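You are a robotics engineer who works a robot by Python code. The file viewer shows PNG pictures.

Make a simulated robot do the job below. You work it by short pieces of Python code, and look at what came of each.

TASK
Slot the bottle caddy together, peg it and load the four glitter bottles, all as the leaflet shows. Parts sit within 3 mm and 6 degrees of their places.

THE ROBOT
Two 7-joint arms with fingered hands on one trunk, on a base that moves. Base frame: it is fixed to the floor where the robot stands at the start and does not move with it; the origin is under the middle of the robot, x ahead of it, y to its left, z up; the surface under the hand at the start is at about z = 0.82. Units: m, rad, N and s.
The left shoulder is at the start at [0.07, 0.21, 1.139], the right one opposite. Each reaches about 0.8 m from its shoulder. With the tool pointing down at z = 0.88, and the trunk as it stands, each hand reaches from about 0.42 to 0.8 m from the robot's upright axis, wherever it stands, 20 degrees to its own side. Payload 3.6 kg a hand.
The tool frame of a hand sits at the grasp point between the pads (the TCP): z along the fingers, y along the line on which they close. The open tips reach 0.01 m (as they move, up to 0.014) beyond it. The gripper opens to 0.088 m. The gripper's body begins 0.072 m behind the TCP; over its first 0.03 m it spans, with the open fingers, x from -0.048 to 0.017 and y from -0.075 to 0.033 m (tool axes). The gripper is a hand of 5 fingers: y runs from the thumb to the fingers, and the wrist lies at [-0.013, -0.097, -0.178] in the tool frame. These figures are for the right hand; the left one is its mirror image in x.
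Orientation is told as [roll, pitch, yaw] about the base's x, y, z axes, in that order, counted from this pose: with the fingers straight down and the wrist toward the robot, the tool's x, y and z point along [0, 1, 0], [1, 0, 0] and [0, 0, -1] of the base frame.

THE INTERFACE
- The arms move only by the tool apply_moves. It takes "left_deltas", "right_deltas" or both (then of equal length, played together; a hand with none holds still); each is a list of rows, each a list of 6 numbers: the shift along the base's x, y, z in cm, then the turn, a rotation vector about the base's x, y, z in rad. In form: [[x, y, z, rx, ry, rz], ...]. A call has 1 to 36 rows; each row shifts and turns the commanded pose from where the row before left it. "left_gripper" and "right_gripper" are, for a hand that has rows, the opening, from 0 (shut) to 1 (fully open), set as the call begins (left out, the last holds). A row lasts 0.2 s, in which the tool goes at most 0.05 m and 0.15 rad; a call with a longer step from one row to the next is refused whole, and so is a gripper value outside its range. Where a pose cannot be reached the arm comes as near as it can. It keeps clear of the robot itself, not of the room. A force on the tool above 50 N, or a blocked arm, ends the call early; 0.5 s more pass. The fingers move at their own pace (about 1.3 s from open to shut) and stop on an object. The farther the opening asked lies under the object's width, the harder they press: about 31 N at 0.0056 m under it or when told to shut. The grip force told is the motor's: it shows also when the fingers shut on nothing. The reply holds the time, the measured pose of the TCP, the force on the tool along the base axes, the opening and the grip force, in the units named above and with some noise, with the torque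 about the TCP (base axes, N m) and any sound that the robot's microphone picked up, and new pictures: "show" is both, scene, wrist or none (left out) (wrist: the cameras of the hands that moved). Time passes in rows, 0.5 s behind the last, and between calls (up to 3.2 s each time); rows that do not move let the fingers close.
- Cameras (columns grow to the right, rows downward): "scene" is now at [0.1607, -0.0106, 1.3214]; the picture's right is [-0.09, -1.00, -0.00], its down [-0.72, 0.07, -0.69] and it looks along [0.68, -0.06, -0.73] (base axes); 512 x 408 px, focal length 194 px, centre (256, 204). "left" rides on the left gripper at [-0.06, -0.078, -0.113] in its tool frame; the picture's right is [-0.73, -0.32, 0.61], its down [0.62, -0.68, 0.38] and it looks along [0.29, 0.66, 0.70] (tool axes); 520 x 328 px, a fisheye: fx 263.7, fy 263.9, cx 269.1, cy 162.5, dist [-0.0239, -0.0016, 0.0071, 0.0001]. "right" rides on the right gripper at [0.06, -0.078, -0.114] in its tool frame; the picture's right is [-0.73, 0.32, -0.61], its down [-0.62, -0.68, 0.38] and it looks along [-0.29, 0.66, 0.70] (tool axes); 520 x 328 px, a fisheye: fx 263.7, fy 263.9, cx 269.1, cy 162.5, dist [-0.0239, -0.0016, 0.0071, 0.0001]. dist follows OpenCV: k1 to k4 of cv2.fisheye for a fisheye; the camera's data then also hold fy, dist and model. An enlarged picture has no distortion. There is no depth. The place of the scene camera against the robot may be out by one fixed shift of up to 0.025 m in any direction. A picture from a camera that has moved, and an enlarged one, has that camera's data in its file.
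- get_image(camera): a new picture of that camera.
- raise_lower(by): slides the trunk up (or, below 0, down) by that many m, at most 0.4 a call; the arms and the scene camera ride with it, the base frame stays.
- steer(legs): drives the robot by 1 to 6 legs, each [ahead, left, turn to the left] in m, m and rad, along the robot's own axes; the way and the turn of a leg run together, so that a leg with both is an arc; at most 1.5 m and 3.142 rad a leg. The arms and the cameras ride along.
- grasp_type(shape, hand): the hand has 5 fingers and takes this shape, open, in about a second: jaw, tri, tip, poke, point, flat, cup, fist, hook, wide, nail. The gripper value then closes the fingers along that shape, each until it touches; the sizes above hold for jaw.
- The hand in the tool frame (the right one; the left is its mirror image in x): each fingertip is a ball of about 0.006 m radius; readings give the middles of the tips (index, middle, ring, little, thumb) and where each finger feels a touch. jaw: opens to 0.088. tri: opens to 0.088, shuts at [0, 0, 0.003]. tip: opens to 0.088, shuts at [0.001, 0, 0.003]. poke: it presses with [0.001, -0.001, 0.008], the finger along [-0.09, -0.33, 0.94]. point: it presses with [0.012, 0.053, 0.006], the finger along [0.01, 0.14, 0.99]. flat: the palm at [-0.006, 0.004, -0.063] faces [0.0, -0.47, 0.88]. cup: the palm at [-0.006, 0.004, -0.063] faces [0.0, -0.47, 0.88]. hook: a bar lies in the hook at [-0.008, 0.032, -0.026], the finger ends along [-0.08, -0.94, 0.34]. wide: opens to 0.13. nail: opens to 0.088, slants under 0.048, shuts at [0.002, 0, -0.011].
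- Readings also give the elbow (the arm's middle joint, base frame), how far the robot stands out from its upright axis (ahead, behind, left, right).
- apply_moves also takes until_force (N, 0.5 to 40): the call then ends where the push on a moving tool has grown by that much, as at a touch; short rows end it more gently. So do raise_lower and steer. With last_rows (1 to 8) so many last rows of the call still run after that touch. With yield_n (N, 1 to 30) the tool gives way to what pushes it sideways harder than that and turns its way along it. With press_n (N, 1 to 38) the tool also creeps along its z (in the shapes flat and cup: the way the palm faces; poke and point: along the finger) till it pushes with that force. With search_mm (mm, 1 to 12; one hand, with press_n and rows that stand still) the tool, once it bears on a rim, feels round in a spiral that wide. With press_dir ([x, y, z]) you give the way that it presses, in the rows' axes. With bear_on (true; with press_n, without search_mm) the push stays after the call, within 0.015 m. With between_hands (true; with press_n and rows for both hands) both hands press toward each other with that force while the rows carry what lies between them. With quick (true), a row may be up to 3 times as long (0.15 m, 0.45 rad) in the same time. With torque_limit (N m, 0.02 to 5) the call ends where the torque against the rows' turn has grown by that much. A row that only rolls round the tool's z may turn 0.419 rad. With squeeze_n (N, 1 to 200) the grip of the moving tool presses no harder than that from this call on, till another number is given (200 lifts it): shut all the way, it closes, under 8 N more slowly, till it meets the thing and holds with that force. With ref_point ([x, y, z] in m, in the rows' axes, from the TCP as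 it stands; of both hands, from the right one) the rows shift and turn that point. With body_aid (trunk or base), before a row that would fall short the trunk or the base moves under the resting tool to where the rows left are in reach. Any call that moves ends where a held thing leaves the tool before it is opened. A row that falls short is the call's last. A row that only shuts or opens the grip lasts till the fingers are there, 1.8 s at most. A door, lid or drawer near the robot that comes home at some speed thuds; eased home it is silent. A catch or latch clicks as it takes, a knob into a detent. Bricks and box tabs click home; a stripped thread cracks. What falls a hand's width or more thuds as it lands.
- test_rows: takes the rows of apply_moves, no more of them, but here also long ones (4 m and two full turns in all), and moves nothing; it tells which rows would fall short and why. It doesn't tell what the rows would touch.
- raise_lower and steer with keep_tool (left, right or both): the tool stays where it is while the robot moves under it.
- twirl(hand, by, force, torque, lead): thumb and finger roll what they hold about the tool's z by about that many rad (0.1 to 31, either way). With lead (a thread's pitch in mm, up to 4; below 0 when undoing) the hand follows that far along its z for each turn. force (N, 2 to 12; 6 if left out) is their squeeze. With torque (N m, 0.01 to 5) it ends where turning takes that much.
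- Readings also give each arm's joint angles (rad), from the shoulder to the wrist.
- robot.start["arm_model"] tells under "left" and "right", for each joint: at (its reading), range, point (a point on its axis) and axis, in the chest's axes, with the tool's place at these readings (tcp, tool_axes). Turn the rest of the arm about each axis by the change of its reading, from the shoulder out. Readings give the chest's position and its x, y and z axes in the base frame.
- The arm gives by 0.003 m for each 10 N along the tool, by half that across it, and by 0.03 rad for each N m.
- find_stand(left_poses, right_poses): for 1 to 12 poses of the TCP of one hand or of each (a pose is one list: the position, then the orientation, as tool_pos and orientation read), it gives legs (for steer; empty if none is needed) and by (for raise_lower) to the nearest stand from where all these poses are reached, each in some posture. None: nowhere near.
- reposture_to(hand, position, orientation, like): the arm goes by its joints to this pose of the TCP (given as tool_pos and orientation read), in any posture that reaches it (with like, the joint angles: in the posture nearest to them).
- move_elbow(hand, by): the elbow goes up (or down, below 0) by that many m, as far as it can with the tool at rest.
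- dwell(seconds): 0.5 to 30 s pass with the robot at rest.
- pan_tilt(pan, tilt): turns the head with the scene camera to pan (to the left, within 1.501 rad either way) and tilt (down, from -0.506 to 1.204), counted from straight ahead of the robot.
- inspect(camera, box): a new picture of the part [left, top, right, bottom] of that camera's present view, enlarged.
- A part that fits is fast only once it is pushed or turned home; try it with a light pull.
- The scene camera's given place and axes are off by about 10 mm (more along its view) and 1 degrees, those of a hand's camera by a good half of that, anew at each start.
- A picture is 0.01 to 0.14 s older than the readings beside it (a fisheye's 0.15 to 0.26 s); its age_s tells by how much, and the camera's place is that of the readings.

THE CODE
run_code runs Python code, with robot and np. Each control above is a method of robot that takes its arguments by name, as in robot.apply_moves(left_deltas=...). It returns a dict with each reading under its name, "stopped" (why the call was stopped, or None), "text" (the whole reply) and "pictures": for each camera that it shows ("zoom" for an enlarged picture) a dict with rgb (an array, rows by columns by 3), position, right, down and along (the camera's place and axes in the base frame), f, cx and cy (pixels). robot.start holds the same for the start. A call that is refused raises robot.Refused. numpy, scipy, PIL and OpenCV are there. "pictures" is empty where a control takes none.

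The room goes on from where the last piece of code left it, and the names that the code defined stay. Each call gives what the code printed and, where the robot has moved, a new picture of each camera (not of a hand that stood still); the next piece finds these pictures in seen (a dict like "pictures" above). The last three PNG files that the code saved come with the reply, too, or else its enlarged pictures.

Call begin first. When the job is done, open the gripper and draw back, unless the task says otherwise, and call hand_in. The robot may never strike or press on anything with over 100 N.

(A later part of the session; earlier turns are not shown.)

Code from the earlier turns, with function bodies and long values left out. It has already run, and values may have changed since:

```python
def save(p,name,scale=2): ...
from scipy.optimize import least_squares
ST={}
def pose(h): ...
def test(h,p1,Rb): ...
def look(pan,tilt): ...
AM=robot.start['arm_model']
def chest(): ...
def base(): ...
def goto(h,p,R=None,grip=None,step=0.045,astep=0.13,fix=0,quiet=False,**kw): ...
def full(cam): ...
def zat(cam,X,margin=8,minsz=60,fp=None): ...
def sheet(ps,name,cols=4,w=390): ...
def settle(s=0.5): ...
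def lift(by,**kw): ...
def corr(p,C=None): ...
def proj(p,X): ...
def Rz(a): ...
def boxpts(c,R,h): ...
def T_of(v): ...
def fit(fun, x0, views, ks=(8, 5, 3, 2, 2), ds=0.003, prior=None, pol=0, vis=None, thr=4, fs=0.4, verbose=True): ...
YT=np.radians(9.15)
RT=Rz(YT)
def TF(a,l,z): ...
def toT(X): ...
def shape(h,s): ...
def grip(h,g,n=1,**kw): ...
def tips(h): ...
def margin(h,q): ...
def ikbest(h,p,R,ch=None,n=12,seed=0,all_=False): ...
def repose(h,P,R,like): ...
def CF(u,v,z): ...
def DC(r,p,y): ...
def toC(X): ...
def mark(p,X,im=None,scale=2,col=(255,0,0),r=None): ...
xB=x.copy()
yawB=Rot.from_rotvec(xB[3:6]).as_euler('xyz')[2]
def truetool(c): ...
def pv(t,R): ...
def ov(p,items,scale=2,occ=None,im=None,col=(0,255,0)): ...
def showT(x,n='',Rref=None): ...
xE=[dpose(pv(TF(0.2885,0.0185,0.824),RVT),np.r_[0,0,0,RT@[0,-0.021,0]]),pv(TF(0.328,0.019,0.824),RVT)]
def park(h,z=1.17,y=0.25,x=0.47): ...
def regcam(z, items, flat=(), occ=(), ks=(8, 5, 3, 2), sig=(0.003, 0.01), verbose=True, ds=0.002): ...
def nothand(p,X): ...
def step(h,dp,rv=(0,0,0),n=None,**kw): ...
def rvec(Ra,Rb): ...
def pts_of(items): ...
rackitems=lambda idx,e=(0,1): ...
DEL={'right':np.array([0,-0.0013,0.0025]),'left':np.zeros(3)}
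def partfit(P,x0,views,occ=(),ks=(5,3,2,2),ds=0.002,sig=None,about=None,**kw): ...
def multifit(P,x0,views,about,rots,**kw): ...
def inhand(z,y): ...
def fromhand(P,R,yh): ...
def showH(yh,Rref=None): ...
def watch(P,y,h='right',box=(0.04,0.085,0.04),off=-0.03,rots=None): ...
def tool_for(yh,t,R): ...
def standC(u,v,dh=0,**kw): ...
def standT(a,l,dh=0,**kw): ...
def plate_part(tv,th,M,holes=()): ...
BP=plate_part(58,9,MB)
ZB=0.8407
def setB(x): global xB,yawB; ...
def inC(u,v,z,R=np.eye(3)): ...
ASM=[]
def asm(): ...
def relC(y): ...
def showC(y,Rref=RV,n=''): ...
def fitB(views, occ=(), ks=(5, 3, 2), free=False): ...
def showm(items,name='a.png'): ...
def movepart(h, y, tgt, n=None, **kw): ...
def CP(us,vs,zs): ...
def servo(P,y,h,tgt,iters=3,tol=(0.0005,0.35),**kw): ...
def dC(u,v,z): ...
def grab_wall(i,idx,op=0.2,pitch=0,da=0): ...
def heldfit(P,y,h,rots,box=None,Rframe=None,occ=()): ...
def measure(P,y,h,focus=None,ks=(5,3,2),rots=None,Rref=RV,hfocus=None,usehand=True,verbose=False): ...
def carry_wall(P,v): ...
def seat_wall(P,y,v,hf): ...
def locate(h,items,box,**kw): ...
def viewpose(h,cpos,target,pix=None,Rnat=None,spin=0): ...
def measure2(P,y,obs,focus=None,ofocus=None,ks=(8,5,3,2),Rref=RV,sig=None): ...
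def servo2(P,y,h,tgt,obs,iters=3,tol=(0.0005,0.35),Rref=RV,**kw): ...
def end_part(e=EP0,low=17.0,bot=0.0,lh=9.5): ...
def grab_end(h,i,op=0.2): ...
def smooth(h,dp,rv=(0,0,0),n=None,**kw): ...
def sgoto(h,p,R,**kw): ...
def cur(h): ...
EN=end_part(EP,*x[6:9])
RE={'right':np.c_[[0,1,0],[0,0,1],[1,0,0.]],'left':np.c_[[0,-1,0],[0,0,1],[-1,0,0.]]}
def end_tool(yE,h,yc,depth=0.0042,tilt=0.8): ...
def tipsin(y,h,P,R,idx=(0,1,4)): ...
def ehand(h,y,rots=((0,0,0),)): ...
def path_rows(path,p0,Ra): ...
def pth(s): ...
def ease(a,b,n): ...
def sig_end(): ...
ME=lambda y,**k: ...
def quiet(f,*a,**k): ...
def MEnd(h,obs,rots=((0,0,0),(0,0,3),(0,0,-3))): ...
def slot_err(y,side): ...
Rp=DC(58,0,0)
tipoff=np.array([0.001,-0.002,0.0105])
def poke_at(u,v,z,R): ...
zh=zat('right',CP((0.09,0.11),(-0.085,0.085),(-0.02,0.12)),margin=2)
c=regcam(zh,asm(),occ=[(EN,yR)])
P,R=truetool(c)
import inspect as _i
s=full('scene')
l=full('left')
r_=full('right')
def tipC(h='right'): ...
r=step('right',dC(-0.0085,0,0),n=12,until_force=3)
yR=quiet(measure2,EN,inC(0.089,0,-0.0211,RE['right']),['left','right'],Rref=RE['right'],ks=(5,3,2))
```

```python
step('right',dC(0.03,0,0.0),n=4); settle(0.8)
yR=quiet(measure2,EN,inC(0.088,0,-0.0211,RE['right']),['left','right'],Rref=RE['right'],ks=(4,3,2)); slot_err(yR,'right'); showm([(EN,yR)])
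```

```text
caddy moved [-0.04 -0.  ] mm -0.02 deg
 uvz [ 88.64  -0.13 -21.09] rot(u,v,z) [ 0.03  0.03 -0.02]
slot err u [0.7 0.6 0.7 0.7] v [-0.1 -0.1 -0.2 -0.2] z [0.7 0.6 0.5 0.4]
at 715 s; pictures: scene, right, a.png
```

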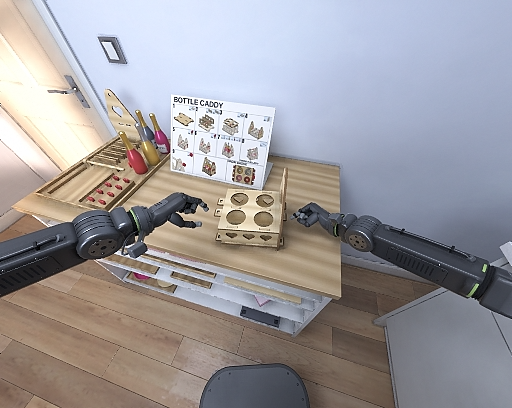

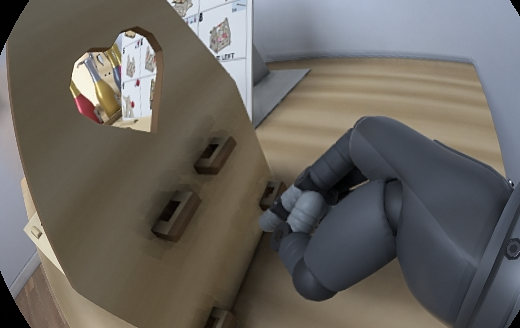

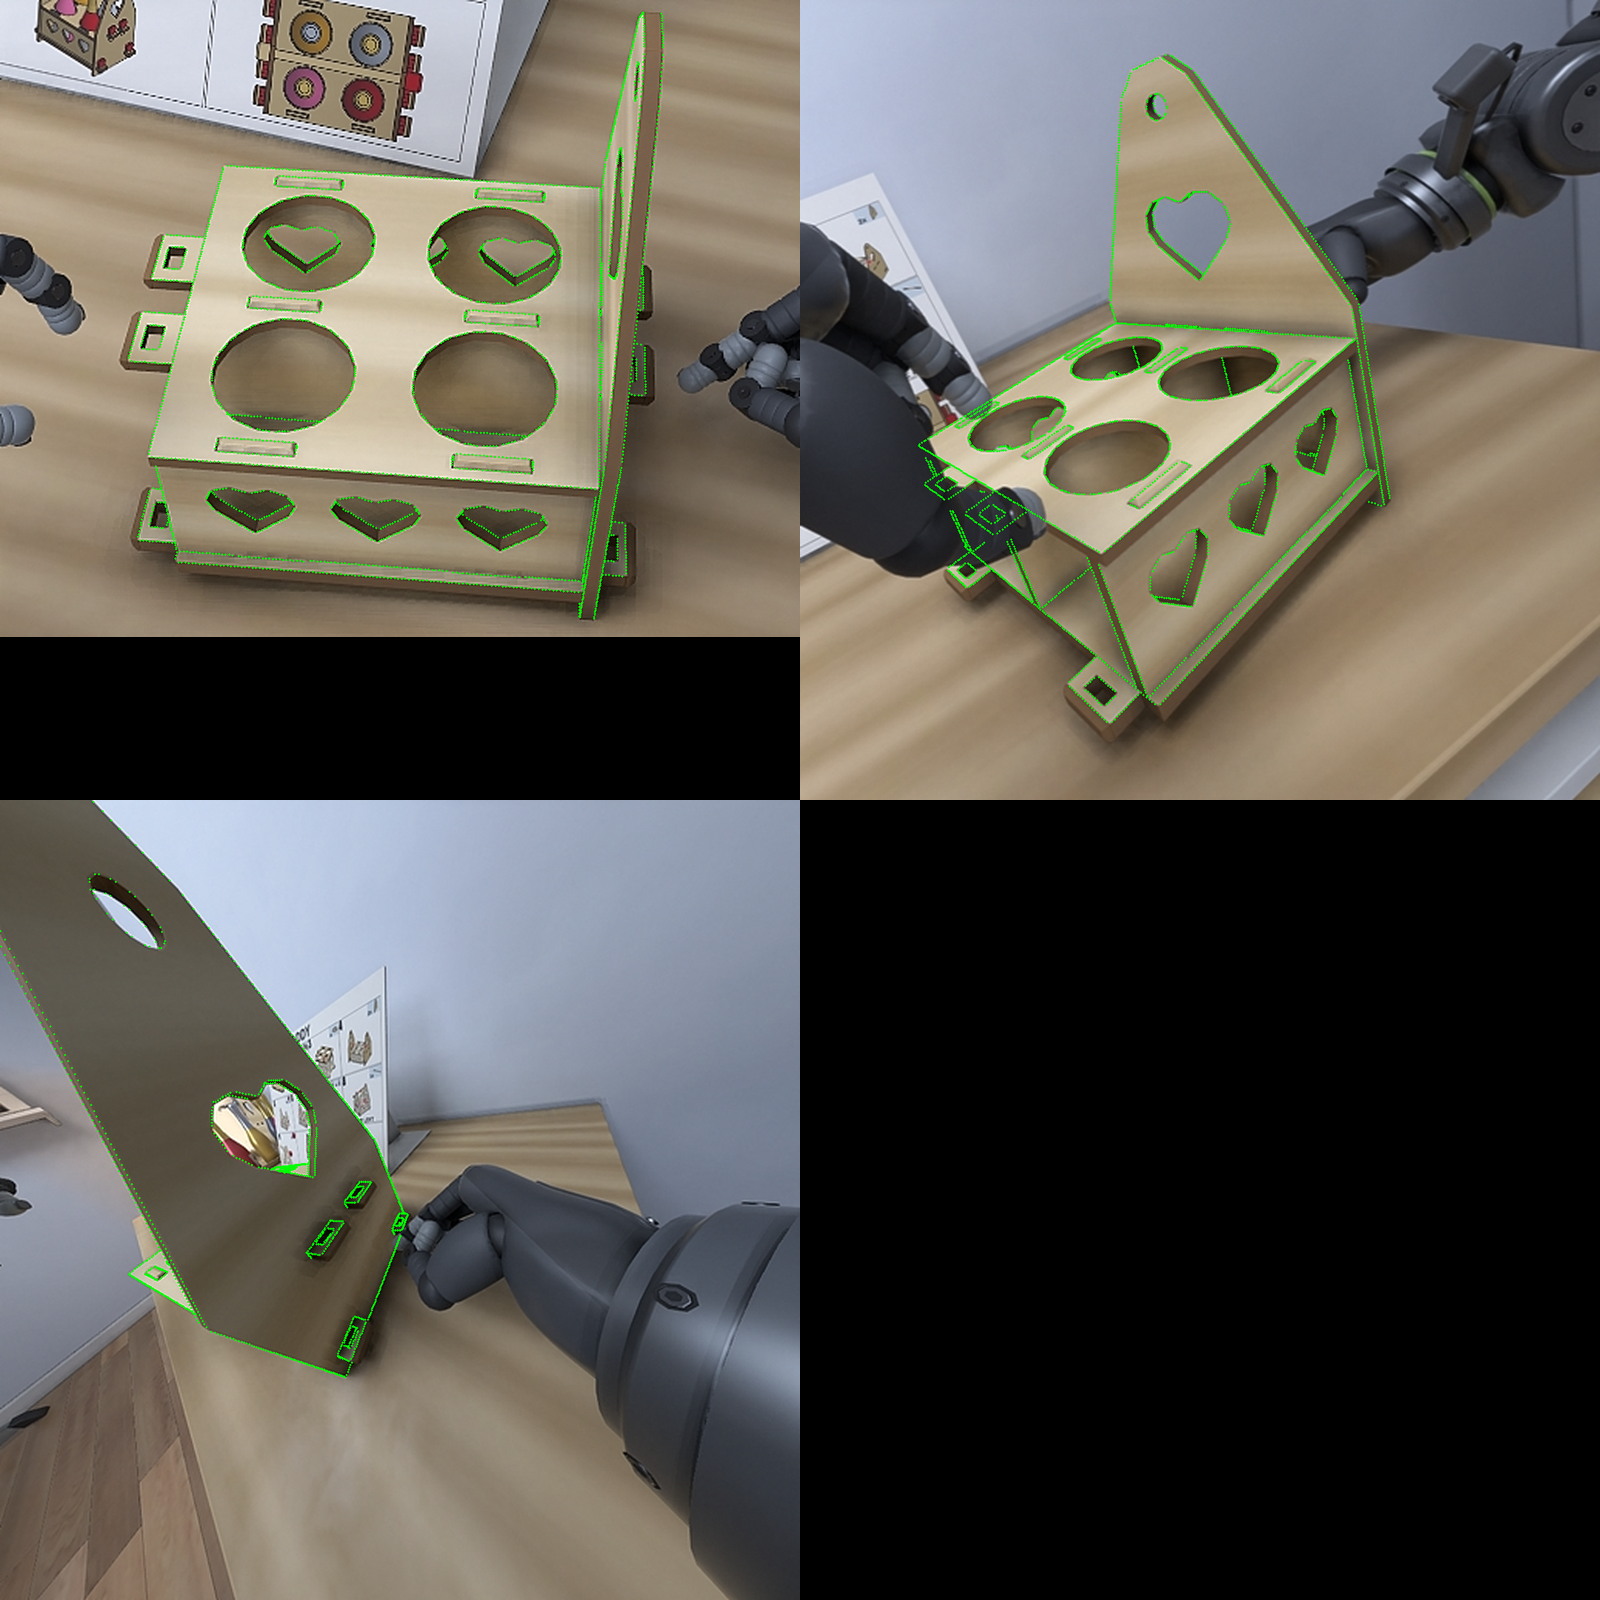

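```python
ASM.append((EN,pv([0.0885,0,-0.0211],RE['right'])))
print('stand now',toC(np.r_[base()[:2],0]),np.degrees(base()[2]-yawB-np.pi/2),'toT',toT(np.r_[base()[:2],0]))
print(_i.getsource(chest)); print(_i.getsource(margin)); print(chest(),ST['trunk travel left (down, up)'])
print(AM['left']['range'],AM['right']['range'])
print('heart',np.round(EN.holes[[i for i,h in enumerate(EN.holes) if 0.14<h[:,1].mean()<0.18][0]]*1e3,1).tolist())
print('outer',np.round(EN.outer*1e3,1).tolist())
t,R=T_of(xE[1]); print(toT(t),RT.T@R)
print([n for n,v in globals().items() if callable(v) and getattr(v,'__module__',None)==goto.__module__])
```

```text
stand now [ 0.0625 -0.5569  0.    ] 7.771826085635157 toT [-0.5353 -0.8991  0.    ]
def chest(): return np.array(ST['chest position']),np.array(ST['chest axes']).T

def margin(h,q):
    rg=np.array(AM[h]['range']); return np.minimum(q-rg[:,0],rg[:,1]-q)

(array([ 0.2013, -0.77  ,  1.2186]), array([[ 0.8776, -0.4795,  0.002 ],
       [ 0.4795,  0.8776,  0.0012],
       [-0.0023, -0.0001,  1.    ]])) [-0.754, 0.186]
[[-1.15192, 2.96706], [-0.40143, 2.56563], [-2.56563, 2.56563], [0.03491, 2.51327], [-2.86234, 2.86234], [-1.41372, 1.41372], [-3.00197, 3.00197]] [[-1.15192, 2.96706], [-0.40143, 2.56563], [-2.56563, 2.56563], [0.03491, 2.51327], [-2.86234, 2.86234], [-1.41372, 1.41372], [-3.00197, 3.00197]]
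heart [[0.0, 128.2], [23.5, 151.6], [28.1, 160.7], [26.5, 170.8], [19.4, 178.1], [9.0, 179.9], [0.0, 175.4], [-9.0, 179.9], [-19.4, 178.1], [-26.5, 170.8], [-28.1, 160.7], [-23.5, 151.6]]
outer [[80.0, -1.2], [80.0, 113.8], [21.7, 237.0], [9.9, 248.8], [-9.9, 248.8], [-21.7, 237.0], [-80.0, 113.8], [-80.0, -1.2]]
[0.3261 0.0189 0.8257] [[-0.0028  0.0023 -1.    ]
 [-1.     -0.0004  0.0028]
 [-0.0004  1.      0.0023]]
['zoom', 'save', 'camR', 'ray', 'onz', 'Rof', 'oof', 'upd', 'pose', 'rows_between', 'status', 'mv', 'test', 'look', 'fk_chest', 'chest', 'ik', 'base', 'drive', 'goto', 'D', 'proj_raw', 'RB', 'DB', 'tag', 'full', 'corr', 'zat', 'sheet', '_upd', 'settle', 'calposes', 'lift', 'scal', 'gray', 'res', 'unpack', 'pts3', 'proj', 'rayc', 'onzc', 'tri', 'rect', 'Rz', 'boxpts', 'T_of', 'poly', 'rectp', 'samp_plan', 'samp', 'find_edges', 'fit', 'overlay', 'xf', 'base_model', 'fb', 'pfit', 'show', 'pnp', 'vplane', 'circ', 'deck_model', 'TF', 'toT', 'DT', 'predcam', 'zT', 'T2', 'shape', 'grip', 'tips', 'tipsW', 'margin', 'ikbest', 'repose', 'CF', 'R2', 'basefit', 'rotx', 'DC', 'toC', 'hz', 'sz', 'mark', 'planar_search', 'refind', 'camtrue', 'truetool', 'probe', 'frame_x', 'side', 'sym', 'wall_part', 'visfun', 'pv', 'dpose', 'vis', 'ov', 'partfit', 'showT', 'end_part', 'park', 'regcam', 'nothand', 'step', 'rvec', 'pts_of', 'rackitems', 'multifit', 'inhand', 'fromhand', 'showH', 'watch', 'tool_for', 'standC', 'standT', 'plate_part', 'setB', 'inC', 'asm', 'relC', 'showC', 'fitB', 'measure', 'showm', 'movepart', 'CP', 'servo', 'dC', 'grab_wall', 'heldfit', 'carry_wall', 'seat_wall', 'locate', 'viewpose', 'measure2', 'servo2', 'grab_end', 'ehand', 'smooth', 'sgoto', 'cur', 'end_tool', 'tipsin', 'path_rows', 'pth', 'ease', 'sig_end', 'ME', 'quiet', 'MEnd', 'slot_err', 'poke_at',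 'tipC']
at 715 s; pictures: none, as the robot has not moved
```

```python
def chAt(p,th,z=1.2186): return (np.array([p[0],p[1],z]),Rz(th))
Pr,Rr=end_tool(xE[1],'left',0.214); print(toT(Pr))
for z in (1.22,1.30):
  for a,l,dh in [(-0.445,-0.1,0),(-0.445,-0.2,0),(-0.445,-0.2,15),(-0.445,0.0,0),(-0.445,0.0,-15),(-0.445,-0.15,-15)]:
    o=ikbest('left',Pr,Rr,ch=chAt(TF(a,l,0),YT+np.radians(dh),z),all_=True,n=8)
    print('rack',z,a,l,dh,[(round(m,2),q.round(2).tolist()) for m,q,e in o[:2]])
Pc,Rc=end_tool(inC(-0.10,0,-0.0211,RE['left']),'left',0.214)
for z in (1.22,1.30):
  for u,v,dh in [(-0.06,-0.56,-8),(0,-0.52,0),(-0.1,-0.5,-15),(0.05,-0.5,0)]:
    p=CF(u,v,0)
    o=ikbest('left',Pc,Rc,ch=chAt(p,yawB+np.pi/2+np.radians(dh),z),all_=True,n=8)
    print('caddy',z,u,v,dh,round(-0.165-toT(p)[0],3),[(round(m,2),q.round(2).tolist()) for m,q,e in o[:2]])
```

```text
[0.3248 0.0188 1.0397]
rack 1.22 -0.445 -0.1 0 [(np.float64(0.57), [1.43, 0.34, -1.62, 1.1, 0.66, -0.85, -1.99]), (np.float64(0.47), [1.26, 0.32, -1.28, 1.1, 0.5, -0.95, -2.18])]
rack 1.22 -0.445 -0.2 0 [(np.float64(0.68), [1.43, 0.56, -1.62, 1.17, 0.75, -0.73, -2.12]), (np.float64(0.49), [1.47, 0.56, -1.68, 1.17, -2.38, 0.71, 1.05])]
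rack 1.22 -0.445 -0.2 15 [(np.float64(0.42), [1.43, 0.02, -1.62, 0.62, 1.02, -0.58, -2.49]), (np.float64(0.42), [1.45, 0.02, -1.69, 0.62, -2.07, 0.56, 0.67])]
rack 1.22 -0.445 0.0 0 [(np.float64(0.45), [1.42, 0.05, -1.6, 0.85, 0.64, -0.9, -1.97]), (np.float64(0.43), [1.53, 0.03, -1.87, 0.85, -2.32, 0.81, 1.29])]
rack 1.22 -0.445 0.0 -15 [(np.float64(0.41), [1.61, 0.5, -1.93, 1.3, -2.45, 0.96, 1.52]), (np.float64(0.39), [1.49, 0.52, -1.72, 1.3, 0.61, -1.02, -1.72])]
rack 1.22 -0.445 -0.15 -15 [(np.float64(0.52), [1.39, 0.92, -1.57, 1.49, 0.6, -0.9, -1.92]), (np.float64(0.44), [1.16, 0.89, -1.24, 1.49, 0.54, -0.97, -2.08])]
rack 1.3 -0.445 -0.1 0 [(np.float64(0.67), [1.25, 0.27, -1.54, 0.94, 0.49, -0.74, -1.97]), (np.float64(0.61), [1.11, 0.25, -1.23, 0.94, 0.35, -0.8, -2.16])]
rack 1.3 -0.445 -0.2 0 [(np.float64(0.8), [1.27, 0.49, -1.59, 1.03, 0.59, -0.61, -2.06]), (np.float64(0.29), [1.22, 0.49, -1.49, 1.03, -2.57, 0.64, 1.02])]
rack 1.3 -0.445 -0.2 15 []
rack 1.3 -0.445 0.0 0 [(np.float64(0.36), [1.24, -0.05, -1.5, 0.64, 0.45, -0.75, -1.98]), (np.float64(0.34), [1.37, -0.06, -1.9, 0.64, -2.42, 0.68, 1.33])]
rack 1.3 -0.445 0.0 -15 [(np.float64(0.45), [1.24, 0.47, -1.56, 1.17, 0.39, -0.96, -1.73]), (np.float64(0.37), [0.91, 0.37, -0.92, 1.17, 0.11, -1.04, -2.12])]
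rack 1.3 -0.445 -0.15 -15 [(np.float64(0.61), [1.16, 0.85, -1.47, 1.37, 0.42, -0.8, -1.86]), (np.float64(0.55), [0.93, 0.8, -1.1, 1.37, 0.36, -0.86, -2.07])]
caddy 1.22 -0.06 -0.56 -8 0.398 [(np.float64(0.52), [1.29, 0.95, -1.46, 1.58, -0.9, 0.89, -1.15]), (np.float64(0.45), [1.14, 0.93, -1.25, 1.59, 2.11, -0.97, 2.06])]
caddy 1.22 0 -0.52 0 0.347 [(np.float64(0.47), [1.33, 0.94, -1.53, 1.62, -0.84, 0.94, -1.25]), (np.float64(0.4), [1.17, 0.92, -1.31, 1.62, 2.17, -1.02, 1.97])]
caddy 1.22 -0.1 -0.5 -15 0.348 [(np.float64(0.54), [1.05, 1.17, -1.25, 1.97, -1.16, 0.75, -0.85]), (np.float64(0.54), [1.01, 1.17, -1.2, 1.97, 1.96, -0.76, 2.3])]
caddy 1.22 0.05 -0.5 0 0.317 [(np.float64(0.41), [1.31, 1.08, -1.52, 1.66, -0.79, 1.0, -1.33]), (np.float64(0.35), [1.14, 1.06, -1.29, 1.66, 2.24, -1.07, 1.87])]
caddy 1.3 -0.06 -0.56 -8 0.398 [(np.float64(0.57), [1.09, 0.88, -1.4, 1.46, -0.93, 0.85, -1.31]), (np.float64(0.47), [0.92, 0.85, -1.15, 1.46, 2.04, -0.95, 1.92])]
caddy 1.3 0 -0.52 0 0.347 [(np.float64(0.5), [1.1, 0.87, -1.43, 1.5, -0.9, 0.92, -1.38]), (np.float64(0.42), [0.97, 0.85, -1.23, 1.5, 2.1, -0.99, 1.83])]
caddy 1.3 -0.1 -0.5 -15 0.348 [(np.float64(0.66), [0.82, 1.09, -1.2, 1.85, -1.19, 0.68, -1.02]), (np.float64(0.66), [0.71, 1.07, -1.05, 1.85, 1.88, -0.74, 2.16])]
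caddy 1.3 0.05 -0.5 0 0.317 [(np.float64(0.43), [1.04, 1.0, -1.37, 1.54, -0.88, 0.98, -1.45]), (np.float64(0.38), [0.92, 0.98, -1.2, 1.54, 2.17, -1.04, 1.74])]
at 715 s; pictures: none, as the robot has not moved
```

```python
goto('right',CF(0.22,-0.06,1.0),DC(40,-10,0))
shape('left','tri'); grip('left',0.8,n=3); settle(0.8)
def tipcheck(h,items,box,name='a.png',idx=(0,1,4),others=()):
    P,R=locate(h,items,box); W=P+(tips(h)[list(idx)]+DEL[h])@R.T
    P0,R0_=pose(h); print('true-read mm',np.round((P-P0)*1e3,1),np.degrees(rvec(R0_,R)).round(2))
    pts=np.concatenate([boxpts(w,np.eye(3),np.ones(3)*0.008) for w in W])
    zs=zat('scene',pts,margin=2,minsz=40); zh=zat(h,pts,margin=2)
    zh=corr(zh); Pc,Rc=truetool(zh); Wh=Pc+(tips(h)[list(idx)]+DEL[h])@Rc.T
    ims=[mark(zs,W,r=0.006),mark(zh,Wh,r=0.006)]
    tipcheck.v=(zs,zh,P,R,Pc,Rc,W,Wh); sheet(ims,name,2,800)
    print(np.round(proj(zs,W),1),np.round(proj(zh,Wh),1),zs['rgb'].shape,zh['rgb'].shape)
tipcheck('left',asm(),pts_of(asm()))
```

```text
right at [ 0.7187 -0.7385  0.9979] [40.  -9.9 20.8] err mm [-1.1  1.6 -2.1] deg 0.21 F [0.0, 0.3, 0.3] q [0.363, 1.41, -0.698, 2.246, 0.646, -0.452, 1.513]
fit: ['left 1995/4955 in 1791 med 0.23']
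true-read mm [-1.   0.4  1.2] [0.04 0.17 0.3 ]
[[327.7  76.4]
 [301.9  67. ]
 [191.7 344.5]] [[205.   64. ]
 [161.4 104.7]
 [331.2 420.4]] (408, 512, 3) (520, 520, 3)
at 720 s; pictures: scene, right, left, a.png
```

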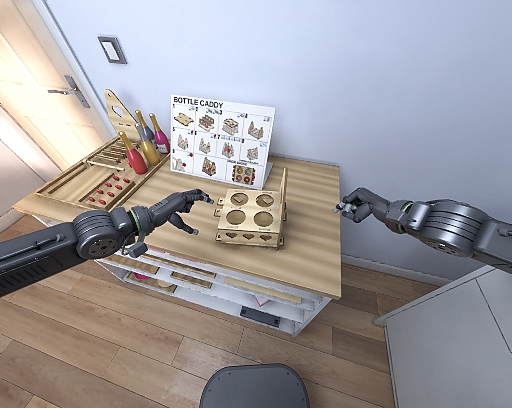

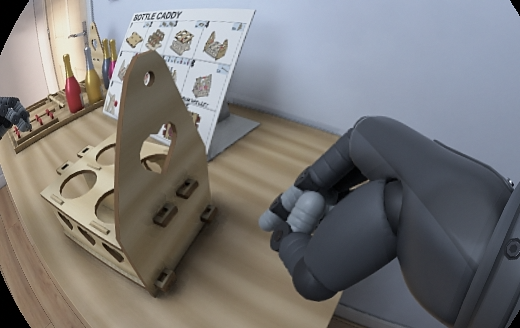

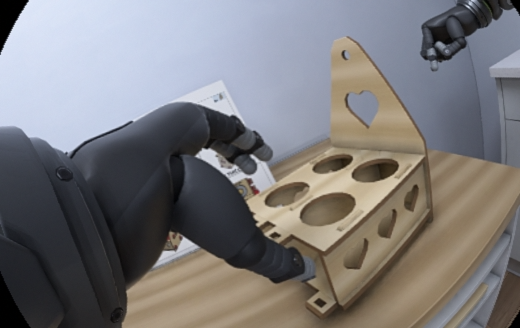

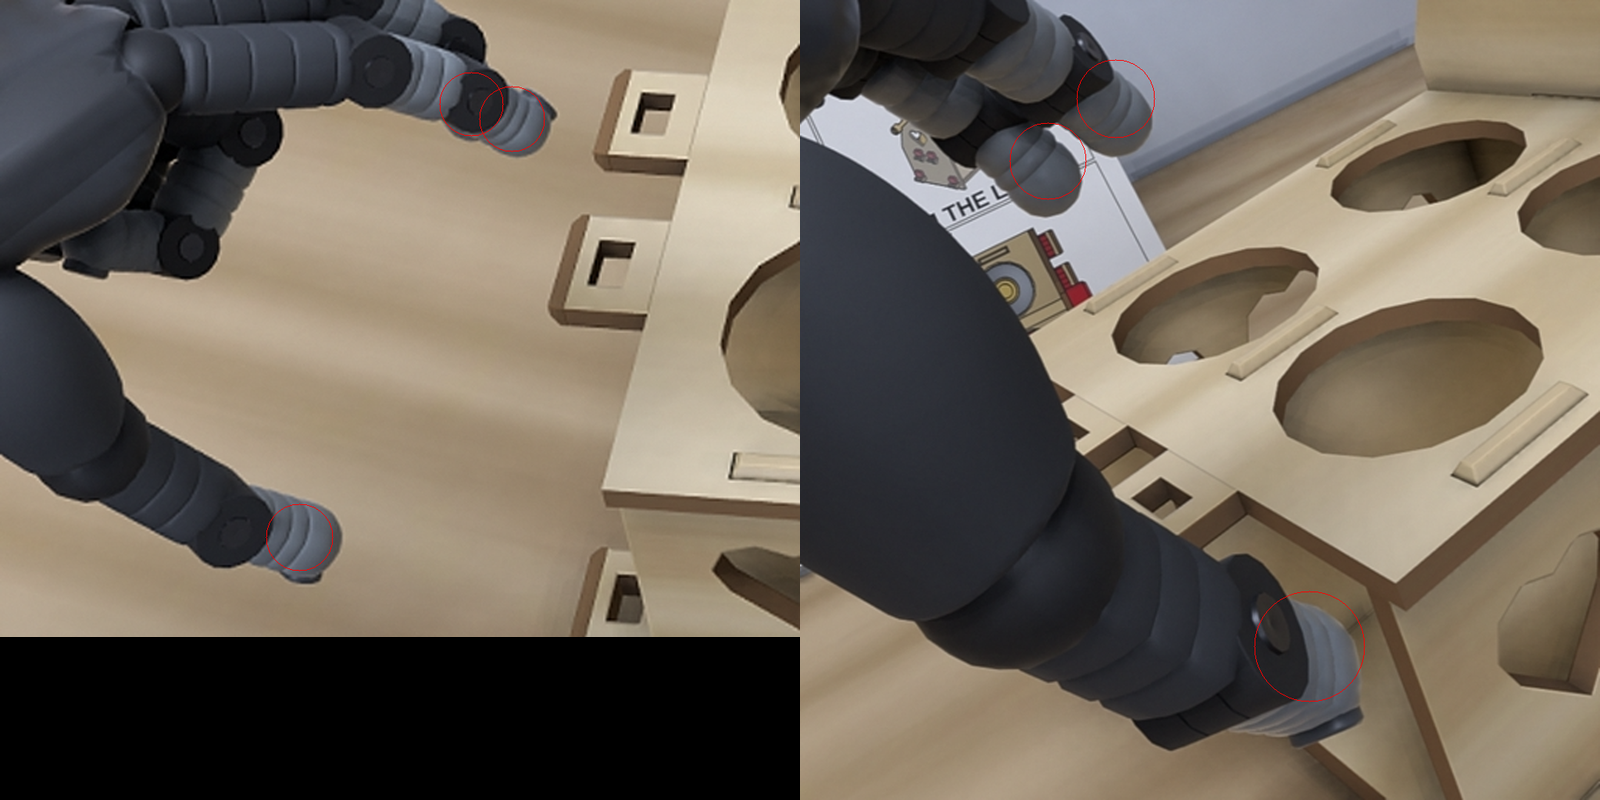

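```python
zs,zh,P,R,Pc,Rc,W,Wh=tipcheck.v
T=tips('left')[[0,1,4]]
os_={0:(518,125),2:(308,538)}; oh={0:(313,119),1:(243,178),2:(505,668)}
def f(d):
    e=[]
    for i,uv in os_.items(): e+=list(proj(zs,(P+R@(T[i]+d))[None])[0]-np.array(uv)/1.5625)
    for i,uv in oh.items(): e+=list(proj(zh,(Pc+Rc@(T[i]+d))[None])[0]-np.array(uv)/(800/520))
    return np.array(e)
s=least_squares(f,np.zeros(3),x_scale=1e-3); print(s.x*1e3,s.fun.round(1)); DEL['left']=s.x.round(4)
print(T)
tipcheck('left',asm(),pts_of(asm()))
```

```text
[ 2.9524 -0.2213  3.0237] [-1.4 -1.1 -1.8  0.3  0.7  0.6  3.3  2.  -1.  -2.1]
[[-0.0076  0.041   0.0027]
 [ 0.0073  0.0411  0.0034]
 [-0.0003 -0.0419  0.0026]]
fit: ['left 2082/4956 in 1872 med 0.23']
true-read mm [-1.   0.4  1.2] [0.04 0.17 0.29]
[[331.5  71.4]
 [305.3  61.8]
 [193.7 343.1]] [[205.   63.4]
 [161.8 103.4]
 [328.9 420.2]] (408, 512, 3) (520, 520, 3)
at 720 s; pictures: a.png
```

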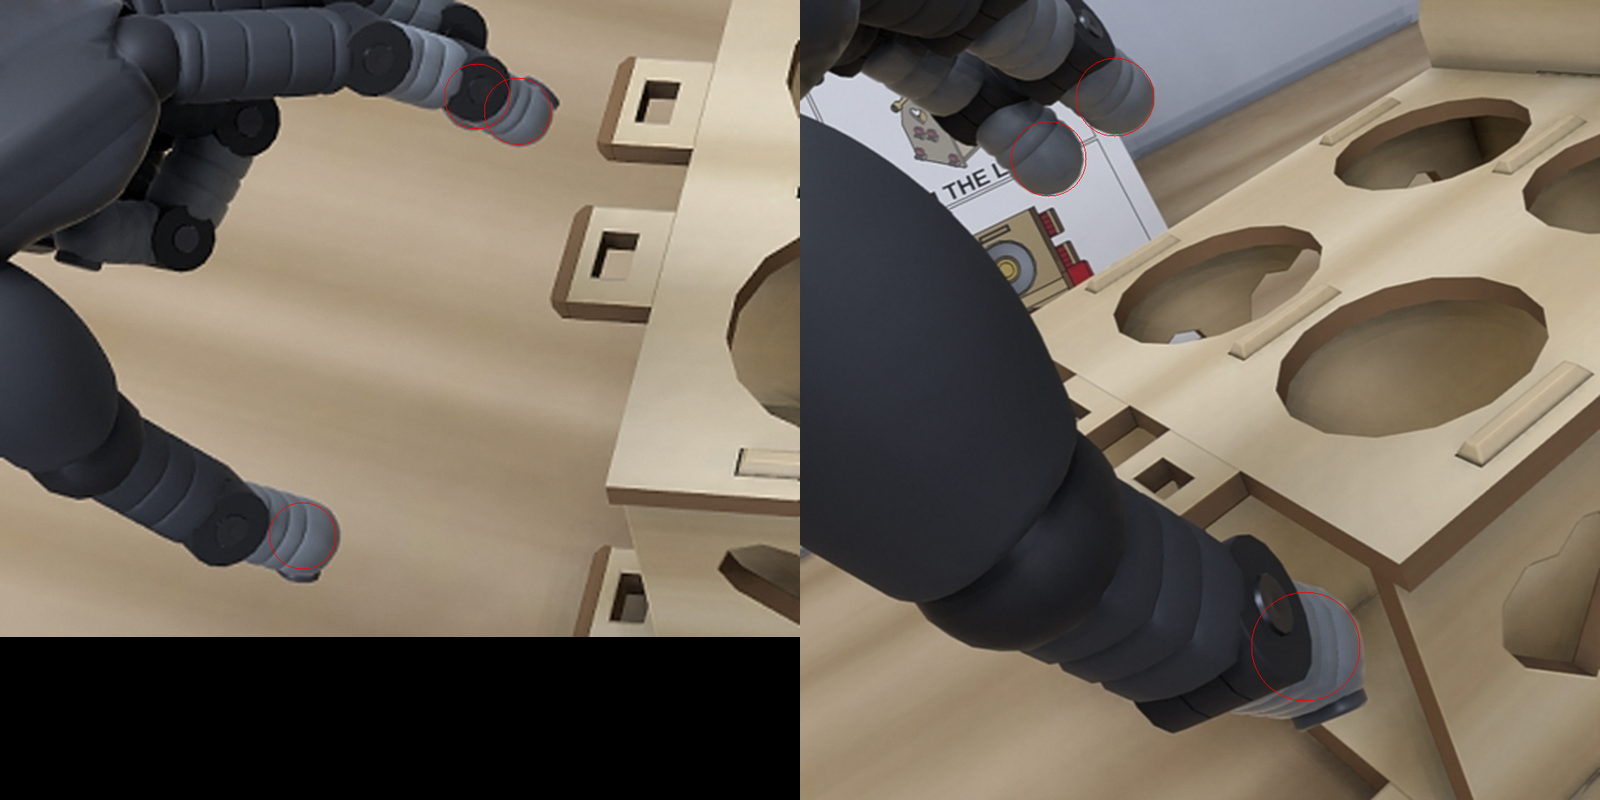

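```python
goto('left',pose('left')[0]+dC(-0.02,-0.03,0.12)); goto('right',pose('right')[0]+dC(0.0,-0.02,0.16))
park('left',z=1.2,x=0.45); park('right',z=1.2,x=0.45)
shape('right','tip'); grip('right',0.3)
standT(-0.46,-0.2,0); lift(0.04); s=look(0.25,0.55); print(chest()[0])
```

```text
left at [ 0.5371 -0.4335  1.103 ] [-26.5 -31.9  -1. ] err mm [-0.3  0.4 -0.3] deg 0.18 F [0.0, 0.0, -0.7] q [1.134, 1.361, -1.232, 2.276, 1.447, -0.279, 0.405]
right at [ 0.6981 -0.7474  1.1592] [39.9 -9.9 20.9] err mm [-1.4 -1.5  1.3] deg 0.18 F [0.4, 0.3, -0.6] q [0.663, 1.562, -0.457, 2.384, 1.285, -0.738, 1.314]
left at [ 0.474  -0.3351  1.2   ] [-10.  -20.2  13.9] err mm [-0.5  0.9  0. ] deg 0.32 F [-0.4, 0.0, 0.8] q [1.407, 1.522, -0.967, 2.311, 1.443, -0.969, 0.675]
right at [ 0.715  -0.7732  1.1992] [ 10.1 -19.9  43.5] err mm [ 0.8  0.5 -0.8] deg 0.27 F [0.8, -0.3, 0.2] q [0.846, 1.436, -0.368, 2.306, 1.412, -1.065, 0.661]
base [ 0.166  -0.0714  0.152 ] asked [ 0.1626 -0.069   0.1597]
[ 0.167  -0.0747  1.2575]
at 735 s; pictures: scene, right, left
```

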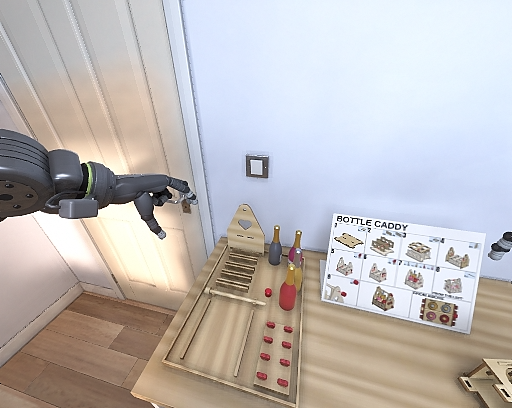

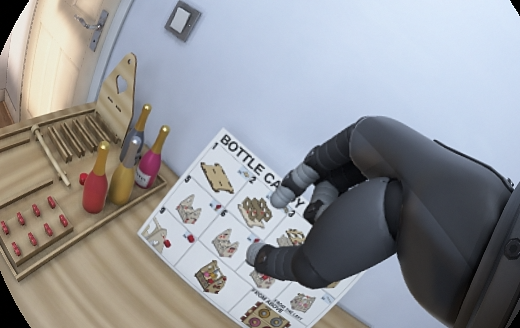

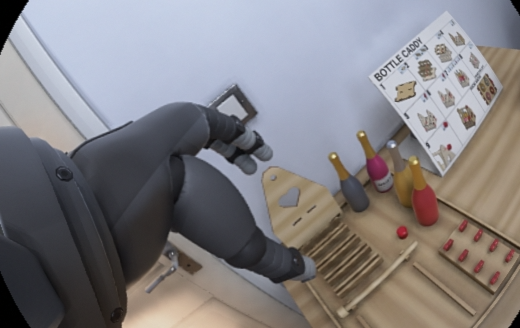

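```python
Pr,Rr=end_tool(xE[1],'left',0.214)
Pa=Pr+RT@[-0.16,0,0.12]
for m,q,e in ikbest('left',Pa,Rr,all_=True,n=16)[:6]: print(round(m,2),q.round(2))
print()
for m,q,e in ikbest('left',Pr,Rr,all_=True,n=16)[:6]: print(round(m,2),q.round(2))
print(toT(pose('left')[0]),toT(Pa))
s=look(0.25,0.7); zs=zat('scene',pts_of([(EN,xE[1])])); y=partfit(EN,xE[1],[zs],sig=[.002]*3+[.01]*3); print(toT(T_of(y)[0]),np.degrees(rvec(T_of(xE[1])[1],T_of(y)[1])))
save(ov(zs,[(EN,y)]),'a.png',1)
```

```text
0.35 [ 1.73  0.98 -1.78  2.   -2.42  1.07  1.31]
0.27 [ 1.53  0.99 -1.54  2.    0.7  -1.14 -1.93]
0.19 [ 1.31  0.97 -1.26  2.   -2.48  1.23  1.1 ]

0.77 [ 1.36  0.53 -1.61  1.06  0.71 -0.65 -2.14]
0.68 [ 1.2   0.51 -1.29  1.06  0.61 -0.74 -2.32]
0.45 [ 1.39  0.53 -1.66  1.06 -2.41  0.63  1.03]
0.18 [ 0.88 -0.22  0.44  1.06 -0.22 -0.92  2.81]
0.01 [ 1.67 -0.39  2.28  1.06 -0.85 -0.44  1.68]
0.01 [ 0.91 -0.28  0.57  1.06  2.85  0.91 -0.42]
[-0.0071  0.042   1.2402] [0.1618 0.0218 1.1594]
fit: ['scene 660/1200 in 584 med 0.16']
[0.3269 0.0187 0.8255] [ 0.0209 -0.1455 -0.0985]
at 736 s; pictures: scene, a.png
```

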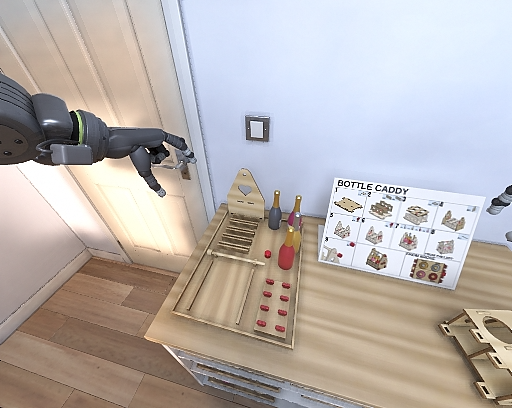

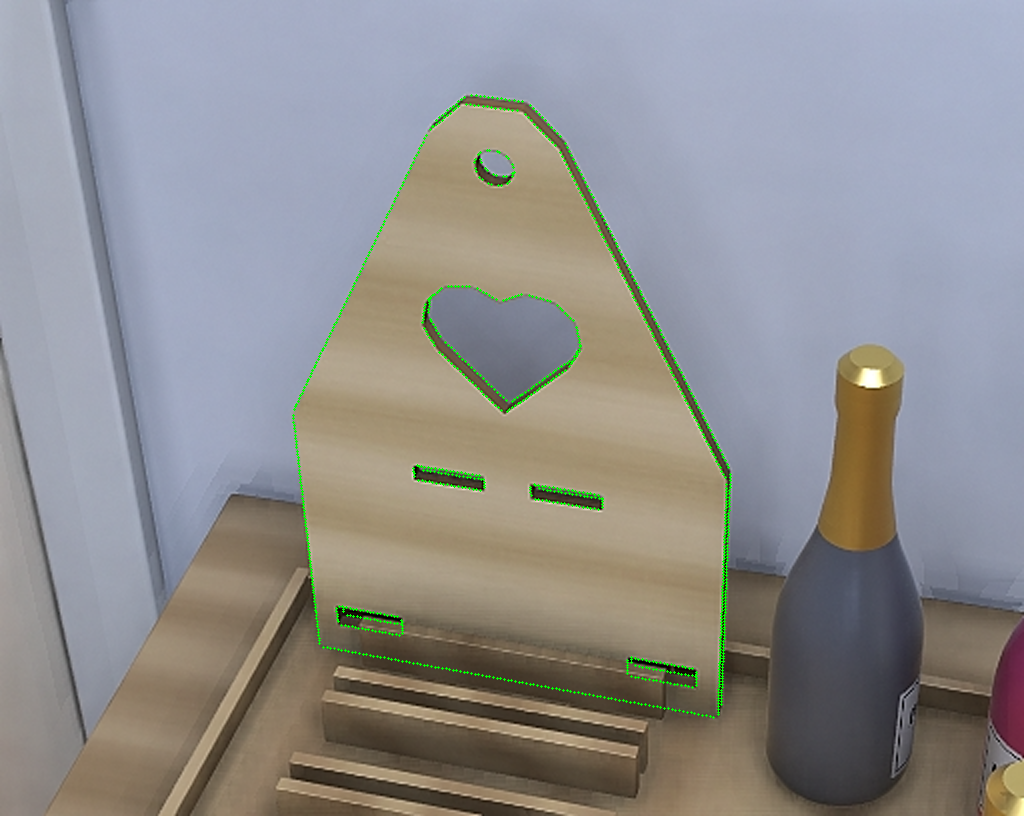

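```python
xE[1]=y
Pr,Rr=end_tool(xE[1],'left',0.214)
Pa=Pr+RT@[-0.19,0,0.11]
o=[x for x in ikbest('left',Pa,Rr,all_=True,n=16) if x[1][4]<-2 and x[1][2]<-1]; print(o[0][:2])
repose('left',Pa,Rr,o[0][1]); grip('left',1.0,n=2); print(tips('left'))
```

```text
(np.float64(0.30143721234763254), array([ 1.7109,  1.0364, -1.7839,  2.1278, -2.4779,  1.1123,  1.3661]))
left [0.7114, 0.2423, 1.1486] [171.4  89.3   0.3] [1.62, 1.052, -1.684, 2.145, -2.492, 1.141, 1.333] elbow [0.3413, 0.4213, 1.2669]
[[-0.0072  0.0482  0.0025]
 [ 0.0066  0.0494  0.0028]
 [ 0.0217 -0.0061 -0.0466]
 [ 0.03   -0.0069 -0.0519]
 [ 0.0003 -0.0501  0.0009]]
at 746 s; pictures: scene, left
```

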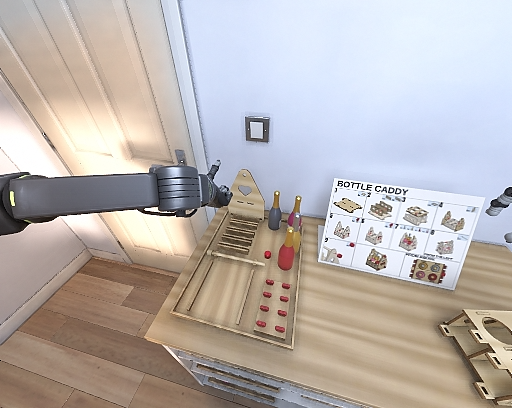

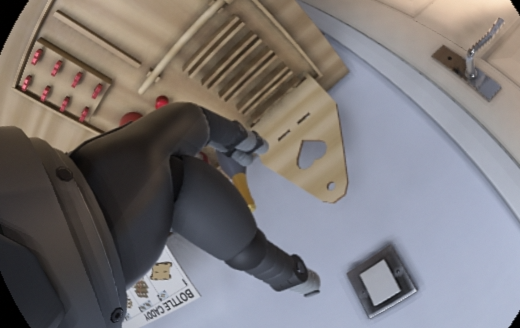

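```python
Pr,Rr=end_tool(xE[1],'left',0.2138,depth=0.003,tilt=0.4)
Pv,Rv=viewpose('right',TF(0.17,-0.22,1.17),TF(0.326,0.019,1.02)); print(toT(Pv),test('right',Pv,Rv)['text'][:200])
sgoto('left',Pr+RT@[-0.07,0,0.0],Rr); sgoto('left',Pr+RT@[-0.03,0,0.0],Rr); settle(0.8)
itE=[(EN,xE[1])]; boxE=pts_of(itE)
P,R=locate('left',itE,boxE); print('err',np.round((P-Pr)@RT*1e3,1),np.degrees(rvec(Rr,R)@RT).round(2)); print(tipsin(xE[1],'left',P,R))
W=P+(tips('left')[[0,1,4]]+DEL['left'])@R.T
zs=zat('scene',np.r_[boxE,W]); sheet([ov(locate.c,itE),mark(zs,W,im=ov(zs,itE),r=0.006)],'a.png',2,800)
```

```text
[ 0.2723 -0.1664  1.0805] every row is in reach
right fingertips at the last pose, as now bent (base frame): [[0.896, 0.091, 1.085], [0.884, 0.048, 1.105], [0.89, 0.035, 1.1], [0.896, 0.024, 1.098], [0.864, 0.074, 1.071]]
left err [ 0.8 -0.5  0.2] 0.53 q [1.417, 0.752, -1.733, 1.529, -2.623, 0.806, 1.316]
left err [-1.2 -1.2 -0.6] 0.35 q [1.438, 0.648, -1.758, 1.306, -2.503, 0.689, 1.215]
fit: ['left 366/1200 in 244 med 0.40']
err [-38.2   5.7  -2.9] [-1.14 -2.7  -0.53]
[[-11.7, 163.0, 36.1], [2.1, 162.0, 35.8], [-6.2, 261.2, 43.0]]
at 756 s; pictures: scene, left, a.png
```

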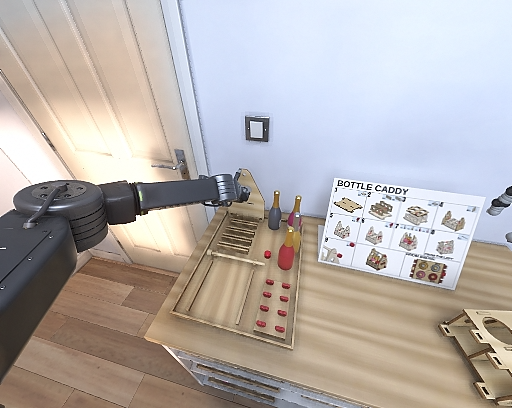

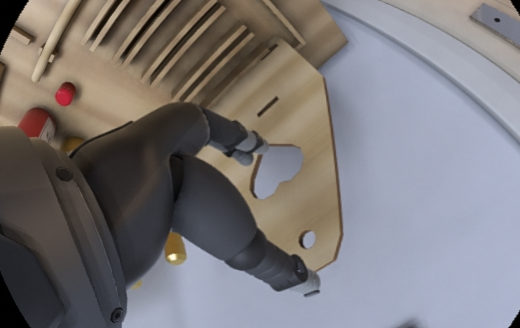

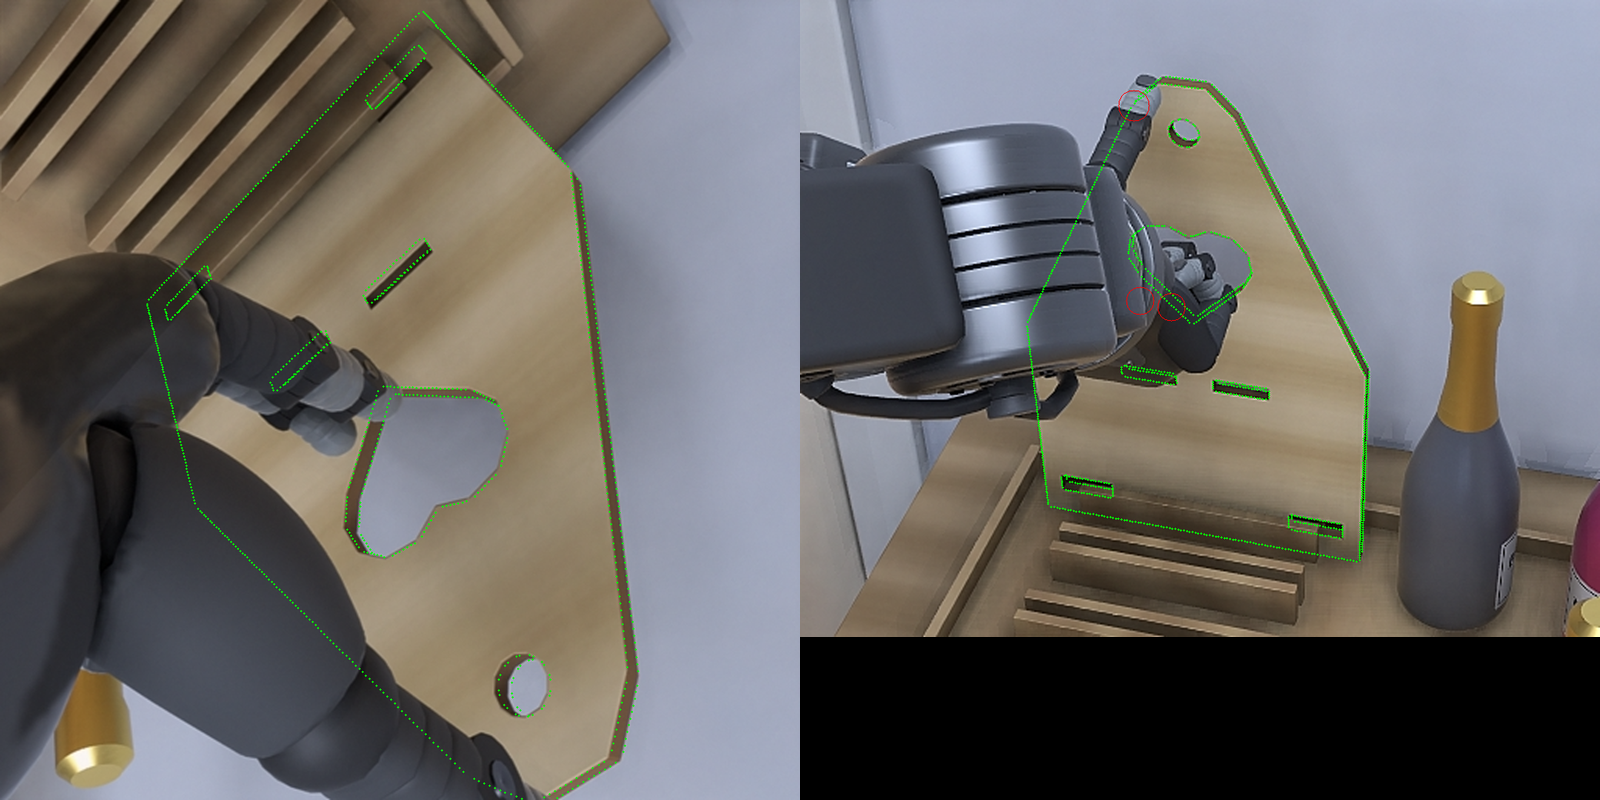

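```python
def regcam2(z,items,offs=0.004,sig=(0.003,0.004),verbose=True,**kw):
    c=corr(z); best=(-1,None)
    for d in [np.zeros(3)]+[s*offs*e for e in np.eye(3) for s in(1,-1)]:
        c2=dict(c); c2['position']=np.array(c['position'])+d
        q=regcam(c2,items,ks=(10,6,3),sig=(sig[0]*0.5,sig[1]*0.3),verbose=False,ds=0.004,**kw)
        s,M=fit.last; n=sum(len(m[1]) for m in M); sc=int((abs(s.fun[:n])<0.7).sum())
        if 'hm' in fit.last[1]: pass
        if sc>best[0]: best=(sc,q)
    return regcam(best[1],items,ks=(3,2,2),sig=sig,verbose=verbose,**kw)
def locate2(h,items,box,**kw):
    zh=zat(h,box,margin=0); c=regcam2(zh,items,**kw); locate.c=c; return truetool(c)
goto('right',Pv,Rv); settle(0.8)
import time; t0=time.time()
P,R=locate2('left',itE,boxE); print(time.time()-t0,'err',np.round((P-Pr)@RT*1e3,1),np.degrees(rvec(Rr,R)@RT).round(2)); print(tipsin(xE[1],'left',P,R))
W=P+(tips('left')[[0,1,4]]+DEL['left'])@R.T
cl=locate.c; cr=regcam2(zat('right',np.r_[boxE,W]),itE)
sheet([ov(cl,itE),mark(cr,W,im=ov(cr,itE),r=0.006)],'a.png',2,800)
```

```text
right at [0.8811 0.0827 1.0806] [ 38.  -20.6  29.4] err mm [0.9 2.  0.1] deg 0.31 F [-0.4, -0.3, -0.2] q [1.171, 0.037, -0.682, 0.656, 1.445, -0.74, -0.211]
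fit: ['left 420/1200 in 379 med 0.18']
4.437382459640503 err [-32.8   5.4  -2.8] [-0.37  0.26 -0.36]
[[-12.1, 162.7, 33.2], [1.7, 161.6, 33.0], [-5.2, 261.1, 35.1]]
fit: ['right 592/1200 in 564 med 0.11']
at 765 s; pictures: scene, right, left, a.png
```

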